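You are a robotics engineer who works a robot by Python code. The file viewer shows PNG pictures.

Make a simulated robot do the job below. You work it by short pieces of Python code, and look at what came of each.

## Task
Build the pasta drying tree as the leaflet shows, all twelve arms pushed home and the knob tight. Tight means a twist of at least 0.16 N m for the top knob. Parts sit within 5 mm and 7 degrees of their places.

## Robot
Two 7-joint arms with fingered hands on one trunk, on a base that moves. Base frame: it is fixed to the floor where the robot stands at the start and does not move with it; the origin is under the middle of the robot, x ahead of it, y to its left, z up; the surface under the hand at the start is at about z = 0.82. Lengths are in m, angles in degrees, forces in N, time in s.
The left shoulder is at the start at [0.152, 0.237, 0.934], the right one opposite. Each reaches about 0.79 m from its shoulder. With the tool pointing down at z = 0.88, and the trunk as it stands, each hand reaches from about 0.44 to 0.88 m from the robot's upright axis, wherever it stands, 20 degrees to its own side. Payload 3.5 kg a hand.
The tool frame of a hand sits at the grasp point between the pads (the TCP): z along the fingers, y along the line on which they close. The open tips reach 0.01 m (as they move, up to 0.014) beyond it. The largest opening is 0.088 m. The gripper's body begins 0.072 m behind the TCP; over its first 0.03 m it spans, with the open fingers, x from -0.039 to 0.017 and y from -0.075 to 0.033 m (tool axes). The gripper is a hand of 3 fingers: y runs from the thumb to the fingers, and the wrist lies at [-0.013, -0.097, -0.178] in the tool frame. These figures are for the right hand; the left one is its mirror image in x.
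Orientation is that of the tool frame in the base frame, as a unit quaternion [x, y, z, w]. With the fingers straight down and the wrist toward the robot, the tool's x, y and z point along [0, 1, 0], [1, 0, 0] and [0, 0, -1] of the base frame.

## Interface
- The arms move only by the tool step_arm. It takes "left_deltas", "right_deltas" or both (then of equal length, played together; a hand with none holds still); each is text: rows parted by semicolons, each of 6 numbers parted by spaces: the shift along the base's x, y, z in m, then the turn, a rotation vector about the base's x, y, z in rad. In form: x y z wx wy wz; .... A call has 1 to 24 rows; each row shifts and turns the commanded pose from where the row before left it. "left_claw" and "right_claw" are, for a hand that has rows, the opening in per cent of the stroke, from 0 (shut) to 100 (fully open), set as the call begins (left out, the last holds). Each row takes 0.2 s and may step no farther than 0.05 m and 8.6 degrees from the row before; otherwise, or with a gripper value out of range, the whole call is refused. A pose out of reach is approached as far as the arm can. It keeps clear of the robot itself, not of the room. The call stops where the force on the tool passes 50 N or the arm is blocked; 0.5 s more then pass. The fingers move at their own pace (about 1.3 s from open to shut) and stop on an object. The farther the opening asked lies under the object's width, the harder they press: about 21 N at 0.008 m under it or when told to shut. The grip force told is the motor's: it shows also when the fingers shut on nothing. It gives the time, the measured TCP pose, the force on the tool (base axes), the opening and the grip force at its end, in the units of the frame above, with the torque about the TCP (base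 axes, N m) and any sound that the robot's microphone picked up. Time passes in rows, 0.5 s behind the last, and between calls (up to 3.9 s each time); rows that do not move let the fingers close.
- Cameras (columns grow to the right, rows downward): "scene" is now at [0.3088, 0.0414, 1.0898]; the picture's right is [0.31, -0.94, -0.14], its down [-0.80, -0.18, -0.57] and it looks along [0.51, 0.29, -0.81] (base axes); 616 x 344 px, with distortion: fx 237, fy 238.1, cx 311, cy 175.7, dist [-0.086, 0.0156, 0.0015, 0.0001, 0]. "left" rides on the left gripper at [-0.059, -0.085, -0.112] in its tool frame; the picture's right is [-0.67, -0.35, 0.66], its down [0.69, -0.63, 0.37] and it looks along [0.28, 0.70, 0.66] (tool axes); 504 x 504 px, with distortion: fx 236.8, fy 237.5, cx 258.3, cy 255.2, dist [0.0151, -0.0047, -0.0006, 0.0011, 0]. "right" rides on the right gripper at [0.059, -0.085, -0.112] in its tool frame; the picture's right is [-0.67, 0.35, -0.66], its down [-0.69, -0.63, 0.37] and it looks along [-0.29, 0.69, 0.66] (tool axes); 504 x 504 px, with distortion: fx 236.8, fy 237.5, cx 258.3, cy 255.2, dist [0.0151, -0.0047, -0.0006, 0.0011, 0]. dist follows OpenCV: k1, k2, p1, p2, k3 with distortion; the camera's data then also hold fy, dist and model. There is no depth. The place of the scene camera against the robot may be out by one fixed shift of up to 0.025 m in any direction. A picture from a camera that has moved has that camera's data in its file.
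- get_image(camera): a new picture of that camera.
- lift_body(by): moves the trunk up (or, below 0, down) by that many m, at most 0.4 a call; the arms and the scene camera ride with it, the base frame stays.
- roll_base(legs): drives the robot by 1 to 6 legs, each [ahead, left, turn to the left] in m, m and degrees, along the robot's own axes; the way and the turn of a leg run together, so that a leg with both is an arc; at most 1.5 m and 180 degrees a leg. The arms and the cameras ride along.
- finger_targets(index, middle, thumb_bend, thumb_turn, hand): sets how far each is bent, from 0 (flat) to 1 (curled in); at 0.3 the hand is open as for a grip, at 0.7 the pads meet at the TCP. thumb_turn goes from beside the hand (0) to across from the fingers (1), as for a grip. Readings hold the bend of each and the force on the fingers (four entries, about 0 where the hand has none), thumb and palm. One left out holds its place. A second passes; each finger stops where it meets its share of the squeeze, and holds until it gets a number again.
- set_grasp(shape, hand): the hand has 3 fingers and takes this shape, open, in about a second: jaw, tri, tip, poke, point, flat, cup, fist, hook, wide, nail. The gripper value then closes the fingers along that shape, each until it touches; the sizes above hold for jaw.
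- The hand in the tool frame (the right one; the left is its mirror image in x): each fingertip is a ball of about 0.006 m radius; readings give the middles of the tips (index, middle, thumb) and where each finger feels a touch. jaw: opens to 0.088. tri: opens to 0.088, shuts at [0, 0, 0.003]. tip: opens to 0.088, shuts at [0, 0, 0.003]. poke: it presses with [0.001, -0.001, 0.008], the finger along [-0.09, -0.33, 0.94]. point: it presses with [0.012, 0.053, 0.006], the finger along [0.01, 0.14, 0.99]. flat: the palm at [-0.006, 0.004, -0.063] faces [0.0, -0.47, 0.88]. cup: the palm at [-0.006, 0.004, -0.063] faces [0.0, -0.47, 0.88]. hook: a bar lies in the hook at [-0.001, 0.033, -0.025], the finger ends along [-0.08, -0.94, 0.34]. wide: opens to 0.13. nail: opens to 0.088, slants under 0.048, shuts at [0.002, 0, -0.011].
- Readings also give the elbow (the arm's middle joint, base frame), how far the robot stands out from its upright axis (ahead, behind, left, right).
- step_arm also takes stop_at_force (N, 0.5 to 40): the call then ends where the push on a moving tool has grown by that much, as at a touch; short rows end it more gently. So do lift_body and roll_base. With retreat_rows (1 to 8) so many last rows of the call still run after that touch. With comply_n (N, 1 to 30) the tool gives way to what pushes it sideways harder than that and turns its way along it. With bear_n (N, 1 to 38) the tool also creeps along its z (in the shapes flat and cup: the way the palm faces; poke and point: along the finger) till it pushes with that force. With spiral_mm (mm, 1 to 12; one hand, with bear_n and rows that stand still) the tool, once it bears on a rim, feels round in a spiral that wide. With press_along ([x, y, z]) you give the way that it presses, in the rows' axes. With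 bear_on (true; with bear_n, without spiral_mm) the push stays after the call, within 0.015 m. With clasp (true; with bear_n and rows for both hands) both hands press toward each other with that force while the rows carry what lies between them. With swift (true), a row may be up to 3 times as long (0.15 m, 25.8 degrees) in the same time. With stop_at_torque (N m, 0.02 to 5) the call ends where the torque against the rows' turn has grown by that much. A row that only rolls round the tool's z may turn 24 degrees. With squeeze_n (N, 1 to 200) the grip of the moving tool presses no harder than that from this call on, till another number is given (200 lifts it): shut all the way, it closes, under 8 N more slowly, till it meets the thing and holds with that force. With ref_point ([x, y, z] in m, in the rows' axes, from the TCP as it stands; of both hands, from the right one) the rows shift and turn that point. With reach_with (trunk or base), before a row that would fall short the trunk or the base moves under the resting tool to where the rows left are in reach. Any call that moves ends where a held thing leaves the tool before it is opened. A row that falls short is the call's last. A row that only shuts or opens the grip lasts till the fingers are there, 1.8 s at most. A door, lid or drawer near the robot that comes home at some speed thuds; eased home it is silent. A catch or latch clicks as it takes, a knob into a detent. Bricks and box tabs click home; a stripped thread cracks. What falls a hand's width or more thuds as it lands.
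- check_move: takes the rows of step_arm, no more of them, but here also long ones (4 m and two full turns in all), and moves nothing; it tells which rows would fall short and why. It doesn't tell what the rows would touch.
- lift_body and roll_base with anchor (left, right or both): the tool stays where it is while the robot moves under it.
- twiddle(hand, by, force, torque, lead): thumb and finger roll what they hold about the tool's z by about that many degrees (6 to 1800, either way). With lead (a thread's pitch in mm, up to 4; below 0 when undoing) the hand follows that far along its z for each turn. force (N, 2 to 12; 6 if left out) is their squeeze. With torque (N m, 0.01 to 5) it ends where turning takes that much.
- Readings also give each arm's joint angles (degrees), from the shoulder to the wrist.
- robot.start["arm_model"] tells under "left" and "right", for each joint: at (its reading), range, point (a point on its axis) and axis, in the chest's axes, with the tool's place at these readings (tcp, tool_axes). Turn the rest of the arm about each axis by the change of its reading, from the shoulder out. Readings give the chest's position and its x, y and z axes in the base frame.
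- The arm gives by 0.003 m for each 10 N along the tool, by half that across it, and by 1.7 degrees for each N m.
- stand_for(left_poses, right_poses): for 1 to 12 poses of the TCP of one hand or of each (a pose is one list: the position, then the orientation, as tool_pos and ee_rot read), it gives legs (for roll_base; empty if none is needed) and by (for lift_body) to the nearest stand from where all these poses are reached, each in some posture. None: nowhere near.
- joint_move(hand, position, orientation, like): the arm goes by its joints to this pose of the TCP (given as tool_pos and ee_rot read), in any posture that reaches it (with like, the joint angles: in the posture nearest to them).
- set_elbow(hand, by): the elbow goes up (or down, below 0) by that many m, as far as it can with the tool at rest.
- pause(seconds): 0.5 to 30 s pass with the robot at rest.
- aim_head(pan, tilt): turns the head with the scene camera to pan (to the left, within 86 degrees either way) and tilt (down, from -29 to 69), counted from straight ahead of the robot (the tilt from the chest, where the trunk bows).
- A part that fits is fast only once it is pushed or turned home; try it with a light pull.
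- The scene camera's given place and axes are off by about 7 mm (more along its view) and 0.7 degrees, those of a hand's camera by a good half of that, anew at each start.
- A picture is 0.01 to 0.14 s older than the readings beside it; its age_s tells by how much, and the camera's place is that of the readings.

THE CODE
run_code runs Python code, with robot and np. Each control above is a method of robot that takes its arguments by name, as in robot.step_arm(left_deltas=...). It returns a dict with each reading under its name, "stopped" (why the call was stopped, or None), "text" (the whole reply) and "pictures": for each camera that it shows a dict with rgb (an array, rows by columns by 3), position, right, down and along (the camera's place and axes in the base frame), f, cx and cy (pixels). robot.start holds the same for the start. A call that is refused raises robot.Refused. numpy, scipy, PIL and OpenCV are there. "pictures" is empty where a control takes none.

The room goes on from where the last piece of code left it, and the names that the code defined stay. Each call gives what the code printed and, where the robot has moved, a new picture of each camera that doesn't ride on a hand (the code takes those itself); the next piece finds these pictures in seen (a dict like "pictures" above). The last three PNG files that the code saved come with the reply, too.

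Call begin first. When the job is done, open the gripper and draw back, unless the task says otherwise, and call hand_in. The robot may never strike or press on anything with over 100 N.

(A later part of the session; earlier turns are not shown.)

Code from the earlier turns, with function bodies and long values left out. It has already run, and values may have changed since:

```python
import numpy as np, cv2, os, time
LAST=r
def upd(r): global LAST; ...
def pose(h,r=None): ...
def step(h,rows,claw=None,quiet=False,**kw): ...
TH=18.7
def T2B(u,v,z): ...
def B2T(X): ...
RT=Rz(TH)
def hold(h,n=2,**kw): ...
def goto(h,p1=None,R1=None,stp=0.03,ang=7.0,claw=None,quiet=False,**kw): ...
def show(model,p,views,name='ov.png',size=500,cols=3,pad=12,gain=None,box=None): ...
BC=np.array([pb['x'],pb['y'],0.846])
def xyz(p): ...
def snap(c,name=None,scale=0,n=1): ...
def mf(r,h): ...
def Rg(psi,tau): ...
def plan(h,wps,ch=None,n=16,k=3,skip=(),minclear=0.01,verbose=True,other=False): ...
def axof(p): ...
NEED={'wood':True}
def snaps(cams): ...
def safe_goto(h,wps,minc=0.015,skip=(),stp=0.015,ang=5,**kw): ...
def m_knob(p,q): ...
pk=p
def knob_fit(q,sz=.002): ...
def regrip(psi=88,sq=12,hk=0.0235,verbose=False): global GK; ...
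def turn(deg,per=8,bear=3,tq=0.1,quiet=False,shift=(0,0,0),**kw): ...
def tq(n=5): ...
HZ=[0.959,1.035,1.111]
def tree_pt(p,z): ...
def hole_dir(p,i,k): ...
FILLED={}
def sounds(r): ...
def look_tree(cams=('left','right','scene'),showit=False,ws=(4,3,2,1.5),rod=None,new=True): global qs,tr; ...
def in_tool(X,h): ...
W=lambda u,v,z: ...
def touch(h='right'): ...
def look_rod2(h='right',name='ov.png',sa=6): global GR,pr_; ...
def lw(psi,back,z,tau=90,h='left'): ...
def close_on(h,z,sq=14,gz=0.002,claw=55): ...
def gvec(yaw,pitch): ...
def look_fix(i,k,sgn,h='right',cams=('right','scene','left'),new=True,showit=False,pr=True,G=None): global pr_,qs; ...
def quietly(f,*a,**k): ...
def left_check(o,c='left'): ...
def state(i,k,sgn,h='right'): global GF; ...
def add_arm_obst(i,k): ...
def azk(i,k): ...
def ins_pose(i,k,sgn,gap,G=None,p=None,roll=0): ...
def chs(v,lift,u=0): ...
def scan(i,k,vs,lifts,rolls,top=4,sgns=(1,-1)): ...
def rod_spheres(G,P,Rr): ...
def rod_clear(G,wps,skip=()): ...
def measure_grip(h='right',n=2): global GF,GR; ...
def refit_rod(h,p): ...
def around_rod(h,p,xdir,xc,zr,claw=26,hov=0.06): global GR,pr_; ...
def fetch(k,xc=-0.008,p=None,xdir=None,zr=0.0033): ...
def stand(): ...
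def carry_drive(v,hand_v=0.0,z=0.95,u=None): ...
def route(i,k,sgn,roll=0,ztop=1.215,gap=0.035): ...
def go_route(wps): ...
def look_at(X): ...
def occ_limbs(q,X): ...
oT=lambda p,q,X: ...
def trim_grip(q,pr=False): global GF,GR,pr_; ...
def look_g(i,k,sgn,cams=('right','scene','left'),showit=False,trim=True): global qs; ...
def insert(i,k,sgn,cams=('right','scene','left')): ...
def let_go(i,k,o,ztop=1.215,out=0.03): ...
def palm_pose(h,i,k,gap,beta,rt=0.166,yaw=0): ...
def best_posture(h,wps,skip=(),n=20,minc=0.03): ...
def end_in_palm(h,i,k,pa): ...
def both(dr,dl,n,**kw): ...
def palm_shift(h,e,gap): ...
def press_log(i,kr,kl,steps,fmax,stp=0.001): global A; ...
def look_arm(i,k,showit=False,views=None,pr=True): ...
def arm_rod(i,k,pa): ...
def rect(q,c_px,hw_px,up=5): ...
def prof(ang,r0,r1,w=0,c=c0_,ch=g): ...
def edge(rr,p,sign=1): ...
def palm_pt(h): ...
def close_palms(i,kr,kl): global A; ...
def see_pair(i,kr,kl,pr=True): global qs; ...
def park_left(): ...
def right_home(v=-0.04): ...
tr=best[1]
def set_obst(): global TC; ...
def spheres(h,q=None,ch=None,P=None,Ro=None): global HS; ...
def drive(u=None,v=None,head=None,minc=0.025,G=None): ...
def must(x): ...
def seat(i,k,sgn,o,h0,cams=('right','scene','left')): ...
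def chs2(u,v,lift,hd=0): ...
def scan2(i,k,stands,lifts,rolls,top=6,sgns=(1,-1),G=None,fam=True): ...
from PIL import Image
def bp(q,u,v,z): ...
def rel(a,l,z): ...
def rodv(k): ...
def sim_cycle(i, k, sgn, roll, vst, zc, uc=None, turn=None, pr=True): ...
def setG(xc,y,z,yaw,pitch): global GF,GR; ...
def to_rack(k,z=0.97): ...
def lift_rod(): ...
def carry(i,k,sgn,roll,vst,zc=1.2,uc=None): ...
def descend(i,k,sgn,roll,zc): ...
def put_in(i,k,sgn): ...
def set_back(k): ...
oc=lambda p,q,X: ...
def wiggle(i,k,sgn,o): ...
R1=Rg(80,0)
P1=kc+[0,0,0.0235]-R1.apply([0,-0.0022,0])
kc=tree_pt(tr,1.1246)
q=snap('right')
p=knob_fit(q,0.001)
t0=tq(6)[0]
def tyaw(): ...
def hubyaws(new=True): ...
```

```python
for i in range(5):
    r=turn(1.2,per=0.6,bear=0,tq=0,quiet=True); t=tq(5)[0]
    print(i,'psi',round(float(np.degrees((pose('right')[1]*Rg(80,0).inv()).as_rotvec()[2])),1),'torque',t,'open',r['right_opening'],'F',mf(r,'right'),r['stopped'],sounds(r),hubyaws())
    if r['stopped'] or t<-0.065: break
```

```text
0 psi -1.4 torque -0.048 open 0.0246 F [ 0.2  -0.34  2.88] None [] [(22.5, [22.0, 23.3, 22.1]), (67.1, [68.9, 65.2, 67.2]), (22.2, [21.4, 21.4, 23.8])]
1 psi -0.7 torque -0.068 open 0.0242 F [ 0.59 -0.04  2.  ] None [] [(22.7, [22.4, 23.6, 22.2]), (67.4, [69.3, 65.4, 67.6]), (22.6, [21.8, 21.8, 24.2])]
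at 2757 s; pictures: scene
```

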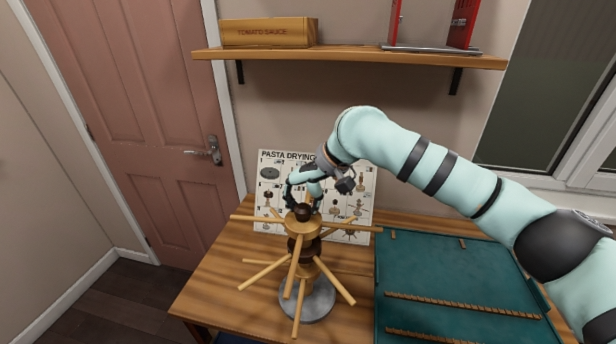

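```python
for i in range(6):
    r=turn(-1.0,per=0.5,bear=0,tq=0,quiet=True); t=tq(2)[0]; y=hubyaws()
    print(i,'torque',t,y)
    if y[0][0]<21.6 or t>0.06: break
hold('right',3,claw=0,squeeze_n=6)
for c_ in (36,44,52,58): r=hold('right',2,claw=c_)
P,Rr=pose('right'); r=goto('right',P+[0,0,0.075],Rr,stp=0.012,quiet=True,stop_at_force=3); hold('right',2); print(r['stopped'],sounds(r))
look_tree(cams=('right','scene')); print(hubyaws(False)); set_obst()
for ik_ in sorted(FILLED): look_arm(*ik_)
```

```text
0 torque -0.065 [(22.8, [22.5, 23.6, 22.3]), (67.5, [69.4, 65.5, 67.7]), (23.2, [25.6, 21.8, 22.0, 23.4])]
1 torque -0.04 [(22.9, [22.5, 23.9, 22.4]), (67.5, [69.4, 65.4, 67.7]), (22.6, [21.7, 22.0, 24.1])]
2 torque 0.005 [(22.6, [22.2, 23.6, 22.1]), (67.4, [69.3, 65.3, 67.4]), (22.5, [21.6, 21.7, 24.1])]
3 torque 0.015 [(21.5, [21.3, 22.5, 20.7]), (66.3, [68.2, 64.1, 66.5]), (21.6, [20.8, 20.9, 23.0])]
None []
  tree [(61, 58), (73, 67)] foot [-1.  -4.5  0.1] top [-1.6 -4.4  0.1] yaws [21.5 66.3 21.6]
[(20.7, [20.2, 21.9, 20.1]), (64.8, [63.2, 67.3, 63.2, 65.5]), (20.6, [19.5, 19.7, 22.5])]
  arm (0, 0) depth 25.9 droop 1.1 yaw -0.2 [(24, 20), (0, 0)] end pts [10, 0]
  arm (0, 1) depth 26.2 droop 0.6 yaw -0.2 [(31, 30), (37, 19)] end pts [7, 10]
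  arm (0, 2) depth 26.7 droop 1.4 yaw 1.2 [(29, 27), (50, 36)] end pts [0, 10]
  arm (0, 3) depth 22.8 droop 3.5 yaw -0.3 [(32, 27), (44, 31)] end pts [0, 10]
  arm (1, 0) depth 23.1 droop 2.4 yaw -1.2 [(30, 25), (23, 21)] end pts [10, 10]
  arm (1, 1) depth 24.2 droop 2.0 yaw 2.6 [(48, 26), (51, 27)] end pts [9, 10]
  arm (1, 2) depth 26.4 droop 2.5 yaw -0.9 [(22, 15), (50, 47)] end pts [0, 10]
  arm (1, 3) depth 23.9 droop 2.0 yaw 1.0 [(42, 29), (35, 31)] end pts [6, 9]
  arm (2, 0) depth 24.8 droop 0.5 yaw 3.3 [(3, 3), (27, 19)] end pts [3, 2]
  arm (2, 1) depth 23.2 droop 2.5 yaw -0.9 [(49, 34), (51, 36)] end pts [9, 9]
  arm (2, 2) depth 23.5 droop 1.6 yaw -0.5 [(29, 13), (52, 41)] end pts [0, 10]
  arm (2, 3) depth 23.9 droop 2.8 yaw 2.2 [(23, 13), (52, 34)] end pts [0, 10]
at 2773 s; pictures: scene
```

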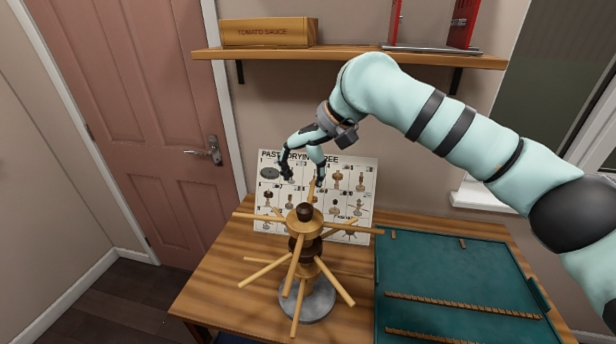

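```python
V=[]
def grab():
    hold('right',2); V.extend(snaps(('right',)))
grab()
for (u,v,z,psi) in [(0.42,0.22,1.25,50),(0.36,0.30,1.25,10),(0.42,0.40,1.25,-25),(0.40,0.18,1.27,40),(0.52,0.12,1.24,85),(0.46,0.0,1.12,80),(0.465,-0.05,0.98,85)]:
    if safe_goto('right',[(T2B(u,v,z),Rg(psi,0))],minc=0.04,stp=0.025): grab()
V.extend(snaps(('scene',))); qs=V; look_tree(new=False); print(len(V))
for ik_ in sorted(FILLED): look_arm(*ik_)
```

```text
path 43 (0.062, 'knobtop') [95, 43, -59, 107, 108, -87, 62]
path 34 (0.086, 'knobtop') [122, 27, -78, 104, 114, -100, 127]
path 15 (0.09, 'knobtop') [131, -8, -89, 45, 134, -115, 138]
right pos [0.2664 0.4924 1.2515] F [-0.7, -0.7, -0.2] T [-0.04, 0.01, 0.0] open 0.0506 gf 0.0 J [116.1, -2.2, -63.9, 62.1, 119.0, -137.9, 152.6] stop None
   >> right hand out of reach, approached as far as the arm can: row 7 (row 7: the arm would meet the robot's body; short by 0.007 m and 2.0 degrees) | right joints allow a turn about the tool's z of: [0.0, -150.0]
   T [0.4102 0.381  1.2515] err mm [ -3.2 -21.1   1.5] deg [-0.2 -0.2  6.5]
path 19 (0.09, 'knobtop') [77, 30, -29, 114, 117, -135, 92]
path 32 (0.117, 'knobtop') [74, 25, -16, 73, 126, -132, 14]
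path 33 (0.046, 'arm23') [44, 35, -7, 99, 125, -130, 11]
path 32 (0.064, 'arm23') [31, 25, 3, 87, 111, -132, -18]
  tree [(64, 57), (72, 62), (60, 53), (73, 64), (72, 68), (125, 117), (135, 127), (73, 69)] foot [-0.7 -4.5 -0. ] top [-1.5 -4.8 -0. ] yaws [20.7 64.8 20.6]
8
  arm (0, 0) depth 24.2 droop 2.3 yaw -0.1 [(24, 19), (21, 14), (0, 0), (22, 14), (35, 33), (19, 17), (36, 36), (0, 0)] end pts [10, 10, 0, 10, 10, 0, 0, 0]
  arm (0, 1) depth 25.2 droop 1.8 yaw -0.5 [(34, 32), (36, 27), (43, 25), (32, 20), (0, 0), (2, 0), (20, 5), (37, 15)] end pts [9, 8, 9, 8, 0, 0, 9, 10]
  arm (0, 2) depth 24.5 droop 1.8 yaw 1.2 [(31, 26), (51, 37), (49, 37), (51, 40), (40, 29), (32, 32), (49, 46), (52, 40)] end pts [0, 10, 10, 10, 9, 10, 9, 10]
  arm (0, 3) depth 24.0 droop 2.4 yaw -0.9 [(33, 23), (47, 23), (6, 3), (44, 21), (50, 30), (51, 30), (50, 48), (44, 42)] end pts [0, 10, 0, 10, 10, 9, 10, 10]
  arm (1, 0) depth 23.7 droop 2.2 yaw -1.1 [(30, 27), (20, 16), (34, 24), (18, 14), (21, 21), (23, 20), (28, 25), (23, 18)] end pts [10, 10, 10, 10, 10, 10, 10, 10]
  arm (1, 1) depth 24.3 droop 2.1 yaw 3.2 [(48, 26), (45, 37), (53, 23), (43, 37), (28, 26), (49, 48), (44, 44), (50, 31)] end pts [9, 10, 11, 10, 10, 10, 10, 9]
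  arm (1, 2) depth 25.2 droop 2.0 yaw -1.1 [(22, 15), (50, 30), (44, 25), (50, 39), (50, 36), (50, 39), (50, 41), (50, 34)] end pts [0, 10, 10, 10, 10, 9, 10, 10]
  arm (1, 3) depth 23.5 droop 2.3 yaw 1.0 [(42, 29), (3, 3), (13, 13), (28, 25), (52, 28), (14, 14), (52, 50), (35, 32)] end pts [6, 0, 0, 1, 10, 0, 10, 9]
  arm (2, 0) depth 23.4 droop 2.5 yaw 3.5 [(0, 0), (3, 3), (42, 40), (39, 38), (19, 17), (40, 39), (46, 46), (41, 30)] end pts [0, 0, 10, 1, 0, 2, 10, 10]
  arm (2, 1) depth 23.2 droop 2.6 yaw -0.8 [(48, 35), (50, 29), (52, 43), (50, 30), (37, 23), (29, 18), (0, 0), (51, 35)] end pts [9, 10, 10, 10, 10, 10, 0, 9]
  arm (2, 2) depth 24.4 droop 2.2 yaw -0.6 [(29, 17), (52, 31), (52, 32), (52, 41), (48, 31), (51, 49), (7, 7), (52, 42)] end pts [0, 10, 10, 10, 10, 9, 0, 10]
  arm (2, 3) depth 24.2 droop 2.3 yaw 1.2 [(23, 8), (32, 26), (5, 4), (31, 12), (50, 39), (49, 34), (51, 40), (52, 34)] end pts [0, 10, 0, 0, 8, 7, 10, 10]
at 2793 s; pictures: scene
```

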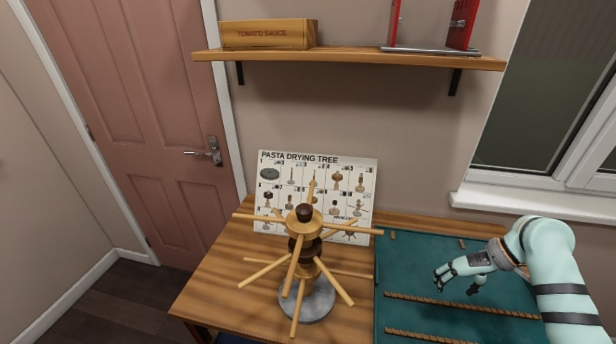

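```python
tr.update(a1=65.6,a2=21.4); set_obst()
def nudge_pose(i,k,psi,side,off,r=0.145):
    d=hole_dir(tr,i,k); sd=np.cross([0,0,1],d)*side; c=tree_pt(tr,HZ[i])+d*r-[0,0,0.004]; Rr=Rg(psi,0)
    tips=np.array([[0.005,0.006,0.003],[-0.009,0.006,0.003],[0,-0.007,0.003]]); sup=(-(Rr.apply(tips)@sd)).max()+0.006
    return c+sd*(0.006+sup+off)+[0,0,0.002],Rr
for (i,k) in ((2,0),(1,1)):
  for vst in (0.19,0.3,0.42):
    res=[]
    for psi in (-20,0,20,45,70,90):
        Pa,Ra=nudge_pose(i,k,psi,1,0.018); Pb,_=nudge_pose(i,k,psi,1,0.0)
        pl=plan('right',[(np.r_[Pa[:2],1.22],Ra),(Pa,Ra),(Pb,Ra)],ch=chs2(0,vst,0.3),skip=('arm%d%d'%(i,k),),verbose=False,k=6,n=8,minclear=0.02)
        pl=[x for x in pl if x[1][0][5]<0]
        if pl: res.append((psi,round(pl[0][0]),pl[0][2]))
    print((i,k),vst,res)
```

```text
(2, 0) 0.19 []
(2, 0) 0.3 [(-20, 23, (0.059, 'h3')), (0, 34, (0.05, 'h3')), (20, 26, (0.049, 'h3')), (45, 28, (0.046, 'arm23')), (70, 8, (0.062, 'shelf'))]
(2, 0) 0.42 [(-20, -77, (0.007, 'knobtop')), (0, 33, (0.023, 'knobtop')), (20, 54, (0.049, 'h3')), (45, 45, (0.05, 'knobtop')), (70, 27, (0.046, 'arm23'))]
(1, 1) 0.19 [(-20, 1, (0.038, 'arm22')), (0, 6, (0.024, 'arm22')), (20, 8, (0.025, 'arm22')), (45, -81, (0.015, 'arm22')), (70, -82, (0.008, 'arm22')), (90, -75, (0.008, 'arm22'))]
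(1, 1) 0.3 [(-20, 1, (0.029, 'arm22')), (0, 4, (0.022, 'arm22')), (20, -80, (0.018, 'arm22')), (45, -69, (0.015, 'arm22')), (70, -69, (0.008, 'arm22')), (90, -73, (0.008, 'arm22'))]
(1, 1) 0.42 [(0, 8, (0.022, 'arm22')), (20, 4, (0.026, 'arm22')), (45, -91, (0.015, 'arm22')), (70, -82, (0.008, 'arm22')), (90, -72, (0.008, 'arm22'))]
at 2793 s; pictures: none, as the robot has not moved
```

```python
Pa,Ra=nudge_pose(2,0,20,1,0.018); dv=0.42-stand()[1]
must(safe_goto('right',[(T2B(0.5,-0.03,1.15),Rg(55,0)),(np.r_[Pa[:2],1.24]-W(0,dv,0),Ra)],minc=0.04,stp=0.025))
hold('right',6,claw=0,squeeze_n=4); print(LAST['right_fingertips'],LAST['right_joint angles'])
drive(u=0,v=0.42,head=TH); look_at(tree_pt(tr,1.1))
look_tree(cams=('right','scene'),ws=(6,4,3,2,1.5)); tr.update(a1=65.6,a2=21.4); set_obst(); look_arm(2,0)
Pa,Ra=nudge_pose(2,0,20,1,0.022)
must(safe_goto('right',[(np.r_[Pa[:2],1.24],Ra),(Pa+[0,0,0.03],Ra)],minc=0.015,stp=0.012)); hold('right',2)
look_tree(cams=('right','scene')); tr.update(a2=21.4); p=look_arm(2,0,True)
```

```text
path 31 (0.073, 'shelf') [78, 19, -16, 66, 75, -115, 51]
[[0.0074, 0.0028, 0.0033], [-0.0069, 0.0017, 0.0029], [0.0007, -0.005, 0.0032]] [77.2, 20.0, -17.0, 67.7, 76.2, -116.7, 52.4]
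  drive clearance (0.074, 'shelf')
robot T [-0.0031  0.4206] head 18.4 trunk [-0.354, 0.1] out [0.658, 0.259, 0.671, 0.324]
  stop None []
  tree [(22, 19), (81, 73)] foot [-0.7 -4.4 -0.1] top [-1.2 -4.4 -0.1] yaws [20.7 65.6 21.4]
  arm (2, 0) depth 22.7 droop 2.7 yaw 2.2 [(52, 40), (44, 42)] end pts [10, 10]
path 41 (0.024, 'arm20') [67, 18, -21, 68, 65, -101, 45]
  tree [(5, 5), (81, 73)] foot [-0.6 -4.6 -0.2] top [-1.3 -4.1 -0.2] yaws [20.7 65.6 21.4]
  arm (2, 0) depth 24.5 droop 2.4 yaw 2.0 [(28, 27), (44, 40)] end pts [0, 10]
at 2810 s; pictures: scene, ov.png
```

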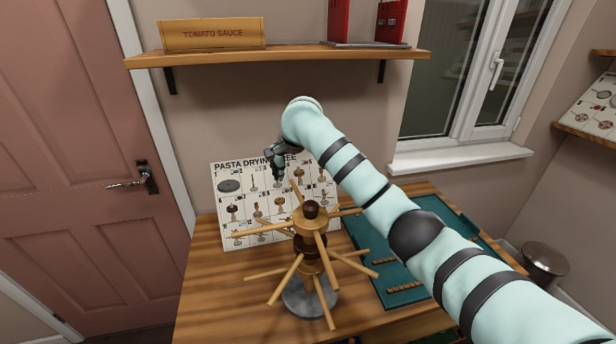

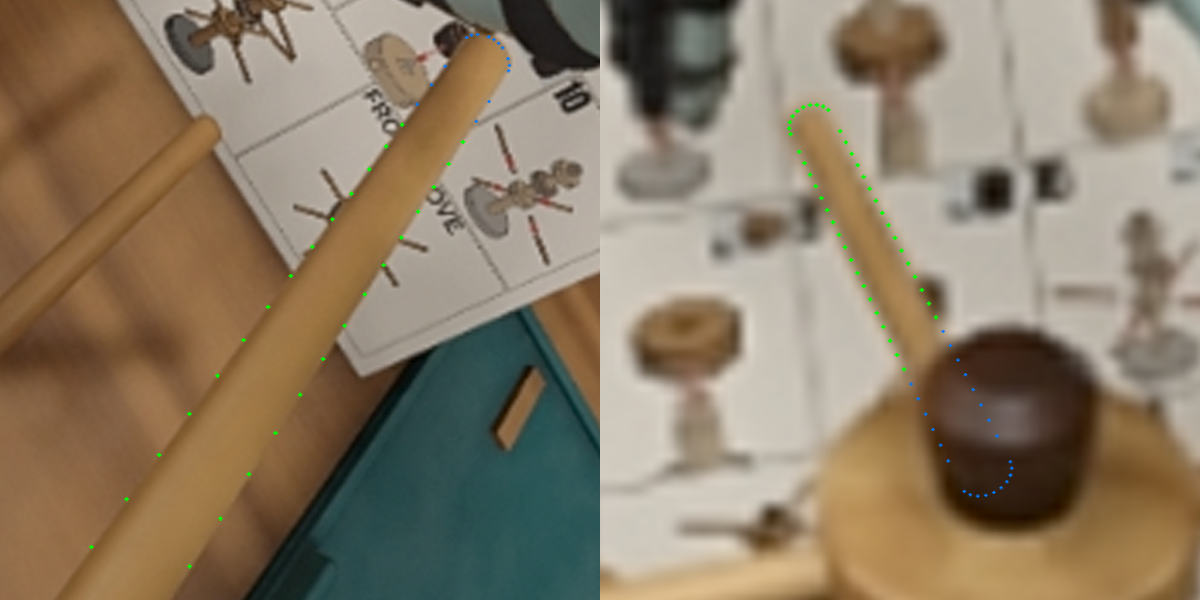

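```python
must(safe_goto('right',[(Pa,Ra)],minc=0.005,stp=0.008,stop_at_force=2.5)); sdv=np.cross([0,0,1],hole_dir(tr,2,0))
step('right',[np.r_[-sdv*0.002,0,0,0]]*5+[np.zeros(6)]*2,quiet=True,stop_at_force=2.5)
for j in range(12):
    qs=snaps(('right','scene')); quietly(look_tree,new=False); tr.update(a2=21.4); p=look_arm(2,0); e=axof(p); yw=np.degrees(e@sdv); print('   off',round((pose('right')[0]-Pa)@sdv*1000+22,1),LAST['right_finger forces'],(RT.inv().apply(tree_pt(tr,1.124)-np.r_[BC[:2],1.124])*1000).round(1))
    if yw<0.4 or (pose('right')[0]-Pa)@sdv<-0.027: break
    r=step('right',[np.r_[-sdv*0.00075,0,0,0]]*2+[np.zeros(6)]*2,quiet=True,stop_at_force=2.5)
    if r['stopped']: print(r['stopped']); break
```

```text
path 40 (0.012, 'arm20') [64, 17, -23, 68, 63, -97, 43]
  arm (2, 0) depth 23.0 droop 1.9 yaw 2.2 [(22, 20), (31, 31)] end pts [0, 0]
   off 10.1 [0.1, 0.0, 0.0, 0.0, 0.0, 0.0] [-1.3 -4.1 -0.1]
  arm (2, 0) depth 23.0 droop 1.0 yaw 2.6 [(23, 22), (28, 28)] end pts [0, 0]
   off 8.5 [0.1, 0.0, 0.0, 0.0, 0.0, 0.1] [-1.2 -4.1 -0.2]
  arm (2, 0) depth 23.0 droop 2.0 yaw 2.2 [(20, 20), (28, 28)] end pts [0, 0]
   off 7.5 [0.1, 0.0, 0.0, 0.0, 0.0, 0.1] [-1.2 -4.  -0.1]
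  arm (2, 0) depth 23.0 droop 2.1 yaw 2.2 [(21, 21), (28, 27)] end pts [0, 0]
   off 7.1 [0.0, 0.1, 0.1, 0.1, 0.1, 0.0] [-1.2 -4.  -0.1]
  arm (2, 0) depth 24.0 droop 1.7 yaw 1.6 [(22, 22), (29, 27)] end pts [0, 0]
   off 4.1 [0.1, 0.0, 0.1, 0.0, 0.1, 0.0] [-1.  -4.1 -0.2]
  arm (2, 0) depth 23.0 droop 1.8 yaw 1.2 [(23, 23), (27, 25)] end pts [0, 0]
   off 2.9 [0.0, 0.0, 0.0, 0.0, 0.1, 0.1] [-1.2 -4.1 -0.1]
  arm (2, 0) depth 23.0 droop 1.5 yaw 0.9 [(22, 22), (27, 24)] end pts [0, 0]
   off 2.4 [0.1, 0.0, 0.0, 0.0, 0.0, 0.0] [-1.  -4.1 -0.2]
  arm (2, 0) depth 23.0 droop 1.5 yaw -0.3 [(22, 21), (27, 23)] end pts [0, 0]
   off 0.6 [0.0, 0.0, 0.1, 0.0, 0.0, 0.0] [-1.2 -4.  -0.1]
at 2820 s; pictures: scene
```

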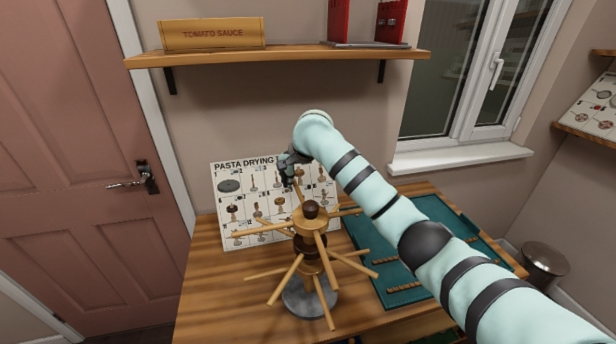

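```python
step('right',[np.r_[sdv*0.003,0,0,0]]*7+[np.zeros(6)]*2,quiet=True)
P,Rr=pose('right'); must(safe_goto('right',[(np.r_[P[:2],1.24],Rr)],minc=0.008,stp=0.015))
V=[]; grab()
for (u,v,z,psi) in [(0.56,0.40,1.24,-10),(0.48,0.46,1.22,-30),(0.40,0.42,1.24,0),(0.40,0.25,1.25,40),(0.52,0.16,1.23,60),(0.55,0.03,1.14,65)]:
    if safe_goto('right',[(T2B(u,v,z),Rg(psi,0))],minc=0.04,stp=0.025): grab()
V.extend(snaps(('scene',))); qs=V; look_tree(new=False); print(len(V))
D={}
for ik_ in sorted(FILLED): D[ik_]=look_arm(*ik_)
print([[round(float((0.38-D[(i,k)]['rt']-D[(i,k+2)]['rt'])*500),1) for k in (0,1)] for i in range(3)])
```

```text
path 41 (0.01, 'arm20') [79, 19, -17, 62, 73, -112, 49]
path 18 (0.075, 'arm22') [79, 9, -23, 75, 76, -146, 107]
path 1 (0.081, 'arm22') [94, 16, -56, 81, 121, -160, 169]
path 11 (0.106, 'arm21') [90, 32, -51, 113, 120, -145, 145]
path 30 (0.083, 'knobtop') [59, 56, -16, 121, 122, -120, 66]
path 33 (0.076, 'knobtop') [61, 44, -6, 81, 125, -131, 19]
path 28 (0.08, 'arm23') [58, 43, 8, 52, 114, -135, -15]
  tree [(19, 18), (47, 46), (48, 42), (53, 41), (50, 44), (61, 54), (93, 86), (77, 68)] foot [-0.9 -4.2 -0.3] top [-1.5 -4.5 -0.3] yaws [20.7 65.6 21.4]
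8
  arm (0, 0) depth 24.4 droop 2.5 yaw -0.0 [(51, 44), (47, 31), (29, 26), (1, 1), (0, 0), (36, 33), (30, 26), (0, 0)] end pts [10, 10, 10, 0, 0, 10, 10, 0]
  arm (0, 1) depth 25.5 droop 0.4 yaw -0.1 [(0, 0), (25, 25), (37, 27), (44, 34), (39, 21), (0, 0), (0, 0), (43, 24)] end pts [0, 6, 10, 10, 9, 0, 0, 9]
  arm (0, 2) depth 24.2 droop 2.1 yaw 0.9 [(0, 0), (0, 0), (40, 31), (52, 39), (50, 46), (27, 19), (23, 23), (52, 29)] end pts [0, 0, 10, 10, 10, 0, 0, 10]
  arm (0, 3) depth 25.0 droop 1.4 yaw -1.2 [(0, 0), (0, 0), (0, 0), (18, 15), (40, 17), (49, 46), (49, 39), (33, 25)] end pts [0, 0, 0, 10, 10, 10, 10, 9]
  arm (1, 0) depth 23.6 droop 2.1 yaw -2.3 [(51, 51), (52, 15), (42, 13), (32, 26), (28, 26), (23, 22), (46, 43), (37, 32)] end pts [9, 10, 10, 10, 10, 8, 10, 10]
  arm (1, 1) depth 24.6 droop 2.2 yaw 1.5 [(0, 0), (7, 6), (50, 35), (52, 28), (52, 26), (34, 23), (40, 37), (52, 24)] end pts [0, 0, 9, 10, 10, 10, 3, 10]
  arm (1, 2) depth 25.1 droop 1.9 yaw -2.3 [(0, 0), (0, 0), (27, 22), (35, 23), (50, 26), (29, 26), (40, 39), (49, 34)] end pts [0, 0, 6, 10, 10, 0, 0, 11]
  arm (1, 3) depth 24.0 droop 2.1 yaw -0.4 [(38, 34), (32, 25), (0, 0), (0, 0), (4, 4), (51, 40), (50, 47), (20, 19)] end pts [10, 10, 0, 0, 0, 10, 10, 10]
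  arm (2, 0) depth 24.7 droop 2.4 yaw 0.6 [(52, 44), (13, 11), (0, 0), (0, 0), (0, 0), (50, 48), (51, 49), (43, 42)] end pts [10, 0, 0, 0, 0, 10, 10, 9]
  arm (2, 1) depth 23.5 droop 2.3 yaw -1.9 [(0, 0), (51, 45), (33, 18), (34, 23), (50, 28), (45, 38), (0, 0), (52, 43)] end pts [0, 10, 10, 10, 9, 10, 0, 10]
  arm (2, 2) depth 23.9 droop 2.2 yaw -2.0 [(0, 0), (0, 0), (37, 35), (41, 36), (51, 46), (26, 22), (10, 10), (52, 50)] end pts [0, 0, 0, 0, 10, 0, 0, 10]
  arm (2, 3) depth 25.0 droop 1.5 yaw -0.3 [(0, 0), (43, 25), (0, 0), (43, 43), (40, 19), (50, 31), (44, 37), (50, 30)] end pts [0, 10, 0, 10, 9, 10, 4, 10]
[[24.3, 25.2], [24.3, 24.3], [24.3, 24.2]]
at 2840 s; pictures: scene
```

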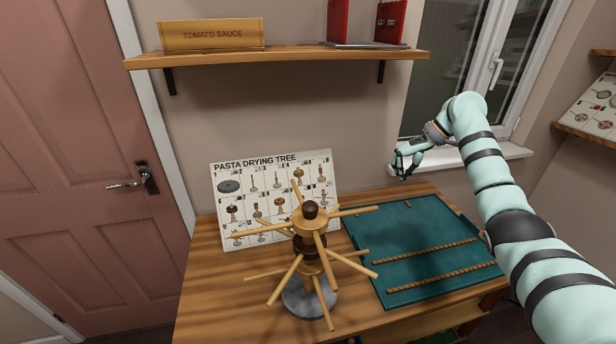

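```python
must(safe_goto('right',[(T2B(0.45,-0.02,1.14),Rg(60,0))],minc=0.05,stp=0.025))
hold('right',7,claw=100,squeeze_n=200); hold('left',5,claw=100)
drive(u=-0.15)
upd(robot.pause(seconds=10)); look_at(tree_pt(tr,0.98)); print(sounds(LAST))
look_tree(cams=('right','scene'),ws=(6,4,3,2,1.5))
for ik_ in sorted(FILLED): look_arm(*ik_)
q=snap('scene'); Image.fromarray(q['rgb']).crop((215,85,455,285)).resize((1200,1000),Image.BICUBIC).save('a.png')
Image.fromarray(snap('right')['rgb']).resize((1008,1008),Image.BICUBIC).save('b.png')
print(B2T(pose('right')[0]),B2T(pose('left')[0]),LAST['right_opening'],LAST['left_opening'])
```

```text
path 28 (0.074, 'arm23') [35, 55, 13, 79, 132, -136, -1]
  drive clearance (0.092, 'arm23')
robot T [-0.1506  0.4213] head 18.6 trunk [-0.354, 0.1] out [0.501, 0.263, 0.686, 0.585]
  stop None []
[]
  tree [(116, 98), (92, 79)] foot [-0.5 -4.5 -0.2] top [-1.3 -4.4 -0.2] yaws [20.7 65.6 21.4]
  arm (0, 0) depth 24.3 droop 2.3 yaw -0.2 [(20, 19), (2, 2)] end pts [0, 2]
  arm (0, 1) depth 25.2 droop 2.3 yaw 0.4 [(45, 38), (37, 23)] end pts [10, 10]
  arm (0, 2) depth 27.5 droop 2.0 yaw 1.0 [(49, 46), (50, 40)] end pts [10, 10]
  arm (0, 3) depth 26.5 droop 0.9 yaw -2.0 [(30, 19), (29, 21)] end pts [8, 10]
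  arm (1, 0) depth 23.6 droop 0.4 yaw 0.1 [(0, 0), (32, 32)] end pts [0, 4]
  arm (1, 1) depth 27.0 droop 2.2 yaw 1.7 [(50, 44), (50, 30)] end pts [10, 10]
  arm (1, 2) depth 25.3 droop 1.4 yaw -2.5 [(50, 40), (47, 35)] end pts [10, 10]
  arm (1, 3) depth 28.0 droop 1.3 yaw -1.1 [(12, 12), (22, 19)] end pts [0, 0]
  arm (2, 0) depth 25.2 droop 2.5 yaw 0.5 [(46, 41), (38, 31)] end pts [10, 10]
  arm (2, 1) depth 19.9 droop 2.8 yaw -2.6 [(42, 40), (51, 41)] end pts [9, 10]
  arm (2, 2) depth 24.5 droop 2.3 yaw -1.8 [(50, 48), (50, 46)] end pts [10, 10]
  arm (2, 3) depth 23.5 droop 2.6 yaw -0.1 [(26, 24), (51, 31)] end pts [0, 10]
[ 0.3022 -0.0182  1.1366] [0.003  1.0168 1.0683] 0.0795 0.129
at 2867 s; pictures: scene, a.png, b.png
```

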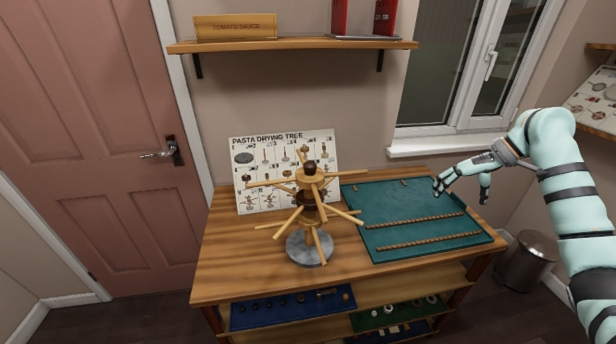

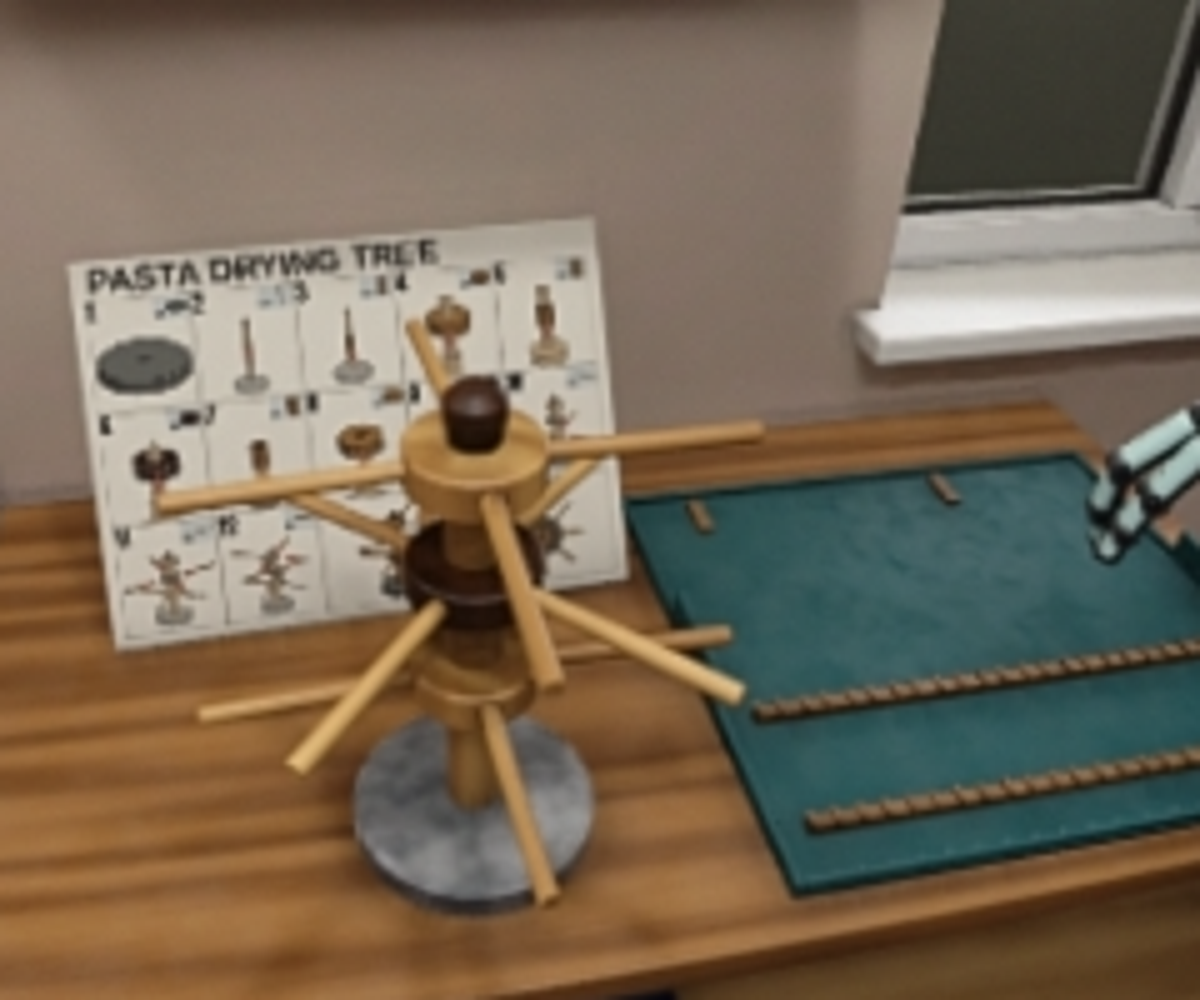

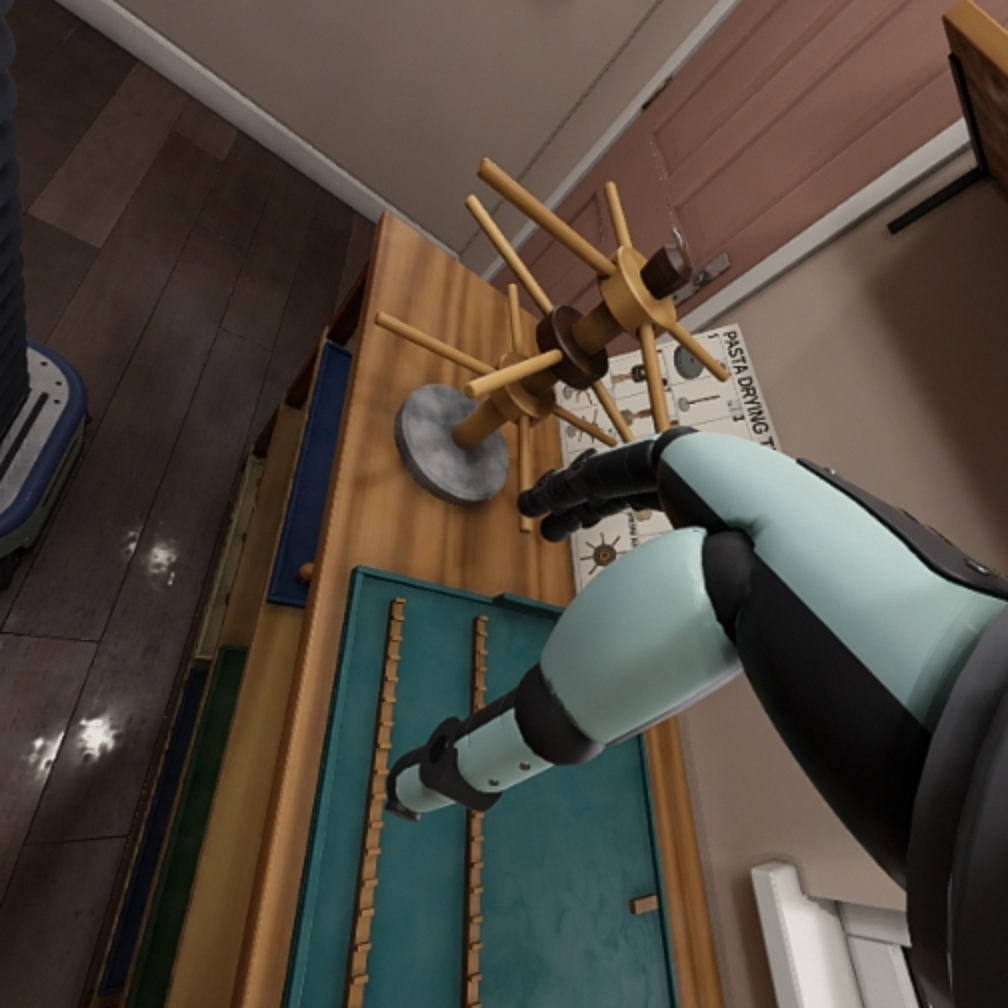

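```python
drive(u=0.0); look_at(tree_pt(tr,1.1))
must(safe_goto('right',[(T2B(0.42,0.10,1.25),Rg(50,0))],minc=0.04,stp=0.025,claw=30))
V=[]
for (u,v,z,psi) in [(0.44,0.30,1.25,20),(0.48,0.40,1.22,0),(0.50,0.42,1.19,0),(0.52,0.37,1.21,15)]:
    if safe_goto('right',[(T2B(u,v,z),Rg(psi,0))],minc=0.03,stp=0.025): grab()
V.extend(snaps(('scene',))); qs=V; look_tree(new=False)
look_arm(2,3); look_arm(2,1,True,views=V[1:4]); look_arm(2,1)
for q in V: look_arm(2,1,views=[q])
```

```text
drive clearance (0.091, 'arm23')
robot T [-0.0059  0.4176] head 18.5 trunk [-0.354, 0.1] out [0.501, 0.261, 0.686, 0.585]
  stop None []
path 27 (0.077, 'arm23') [44, 64, 3, 104, 136, -125, 32]
path 27 (0.082, 'knobtop') [73, 52, -35, 116, 109, -120, 90]
path 38 (0.078, 'knobtop') [86, 34, -53, 100, 101, -126, 118]
path 38 (0.069, 'arm21') [84, 29, -54, 95, 93, -122, 114]
path 37 (0.061, 'knobtop') [77, 36, -43, 95, 92, -113, 85]
  tree [(53, 46), (51, 43), (53, 44), (49, 40), (81, 70)] foot [-0.9 -4.5  0.2] top [-2.  -4.1  0.2] yaws [20.7 65.6 21.4]
  arm (2, 3) depth 24.3 droop 2.1 yaw -0.3 [(45, 35), (44, 44), (40, 39), (7, 7), (51, 28)] end pts [10, 9, 10, 0, 10]
  arm (2, 1) depth 24.3 droop 1.7 yaw -2.2 [(51, 34), (52, 40), (50, 39)] end pts [9, 10, 9]
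  arm (2, 1) depth 24.1 droop 2.2 yaw -2.3 [(52, 28), (51, 36), (52, 41), (50, 38), (52, 44)] end pts [10, 9, 10, 9, 10]
  arm (2, 1) depth 24.8 droop 1.9 yaw -2.0 [(50, 28)] end pts [10]
  arm (2, 1) depth 24.5 droop 1.4 yaw -1.9 [(50, 37)] end pts [8]
  arm (2, 1) depth 24.1 droop 1.7 yaw -2.2 [(51, 41)] end pts [10]
  arm (2, 1) depth 24.4 droop 1.5 yaw -2.1 [(50, 39)] end pts [9]
  arm (2, 1) depth 24.3 droop 1.0 yaw -0.7 [(52, 46)] end pts [10]
at 2885 s; pictures: scene, ov.png
```

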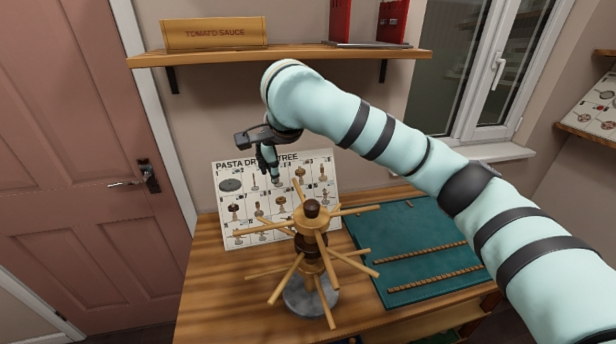

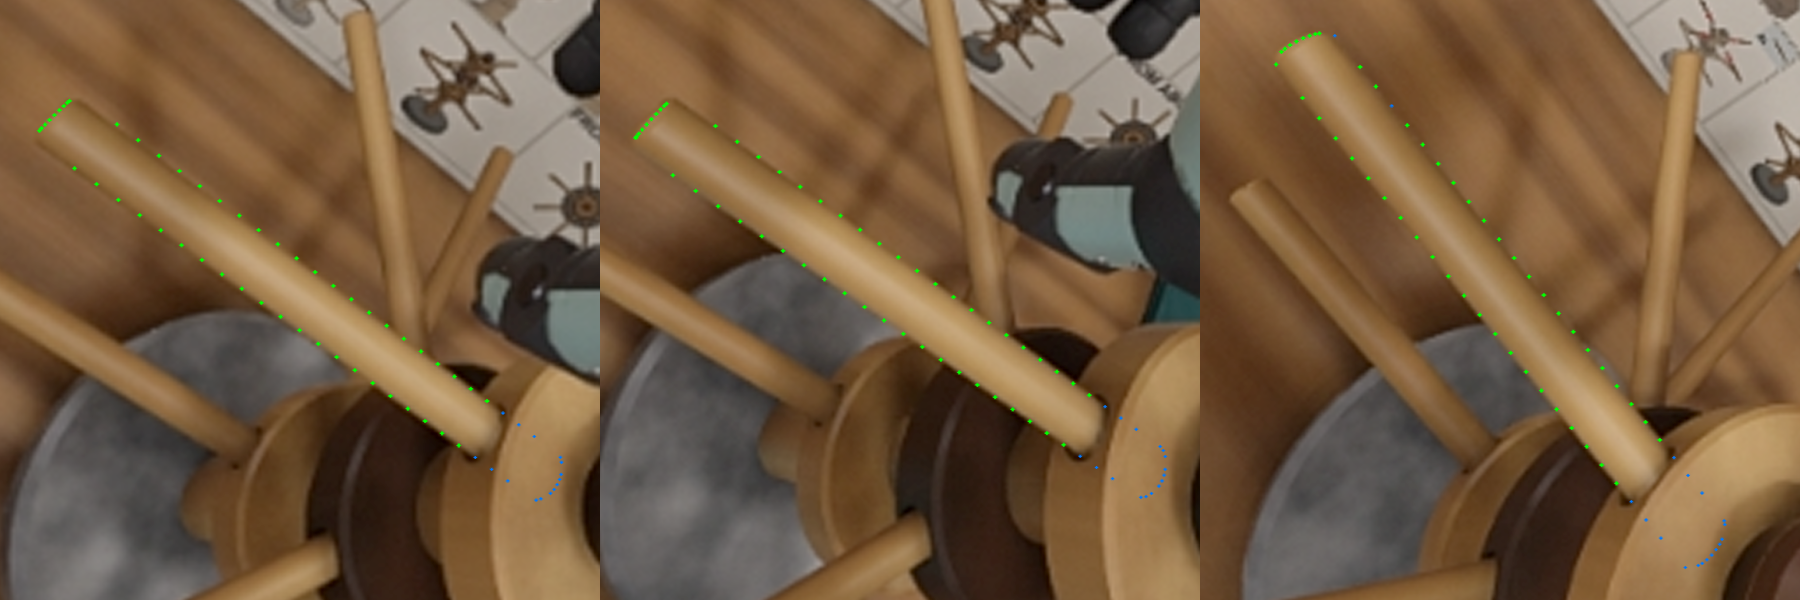

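```python
must(safe_goto('right',[(T2B(0.48,0.33,1.26),Rg(20,0)),(T2B(0.42,0.10,1.25),Rg(50,0)),(T2B(0.45,-0.02,1.16),Rg(60,0))],minc=0.04,stp=0.025))
hold('right',6,claw=100)
drive(u=-0.15); look_at(tree_pt(tr,0.98)); r=upd(robot.pause(seconds=3)); print(sounds(r))
look_tree(cams=('right','scene'),ws=(6,4,3,2,1.5))
q=snap('scene'); Image.fromarray(q['rgb']).crop((215,85,455,285)).resize((1200,1000),Image.BICUBIC).save('a.png')
```

```text
path 28 (0.067, 'knobtop') [36, 63, 6, 78, 136, -127, -5]
  drive clearance (0.098, 'arm23')
robot T [-0.1492  0.4215] head 19.0 trunk [-0.354, 0.1] out [0.504, 0.264, 0.686, 0.585]
  stop None []
[]
  tree [(123, 100), (92, 80)] foot [-1.  -4.8 -0.1] top [-1.4 -4.6 -0.1] yaws [20.7 65.6 21.4]
at 2900 s; pictures: scene, a.png
```

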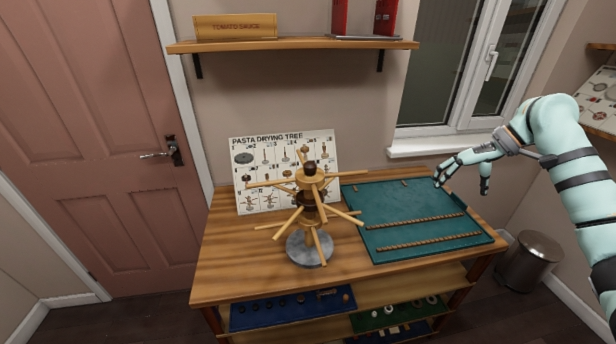

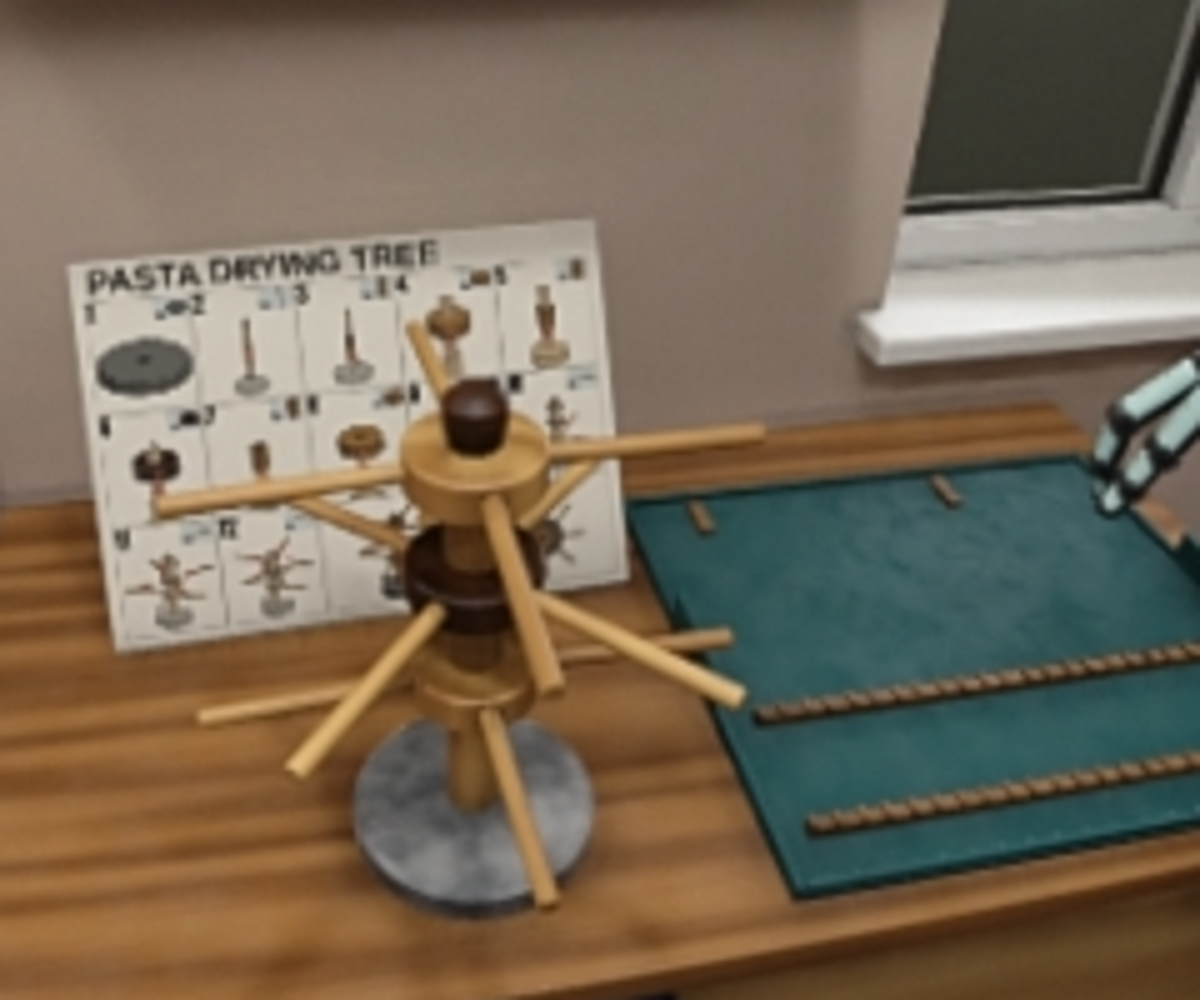

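Request:
hand_in()

```text
Handed in.
```

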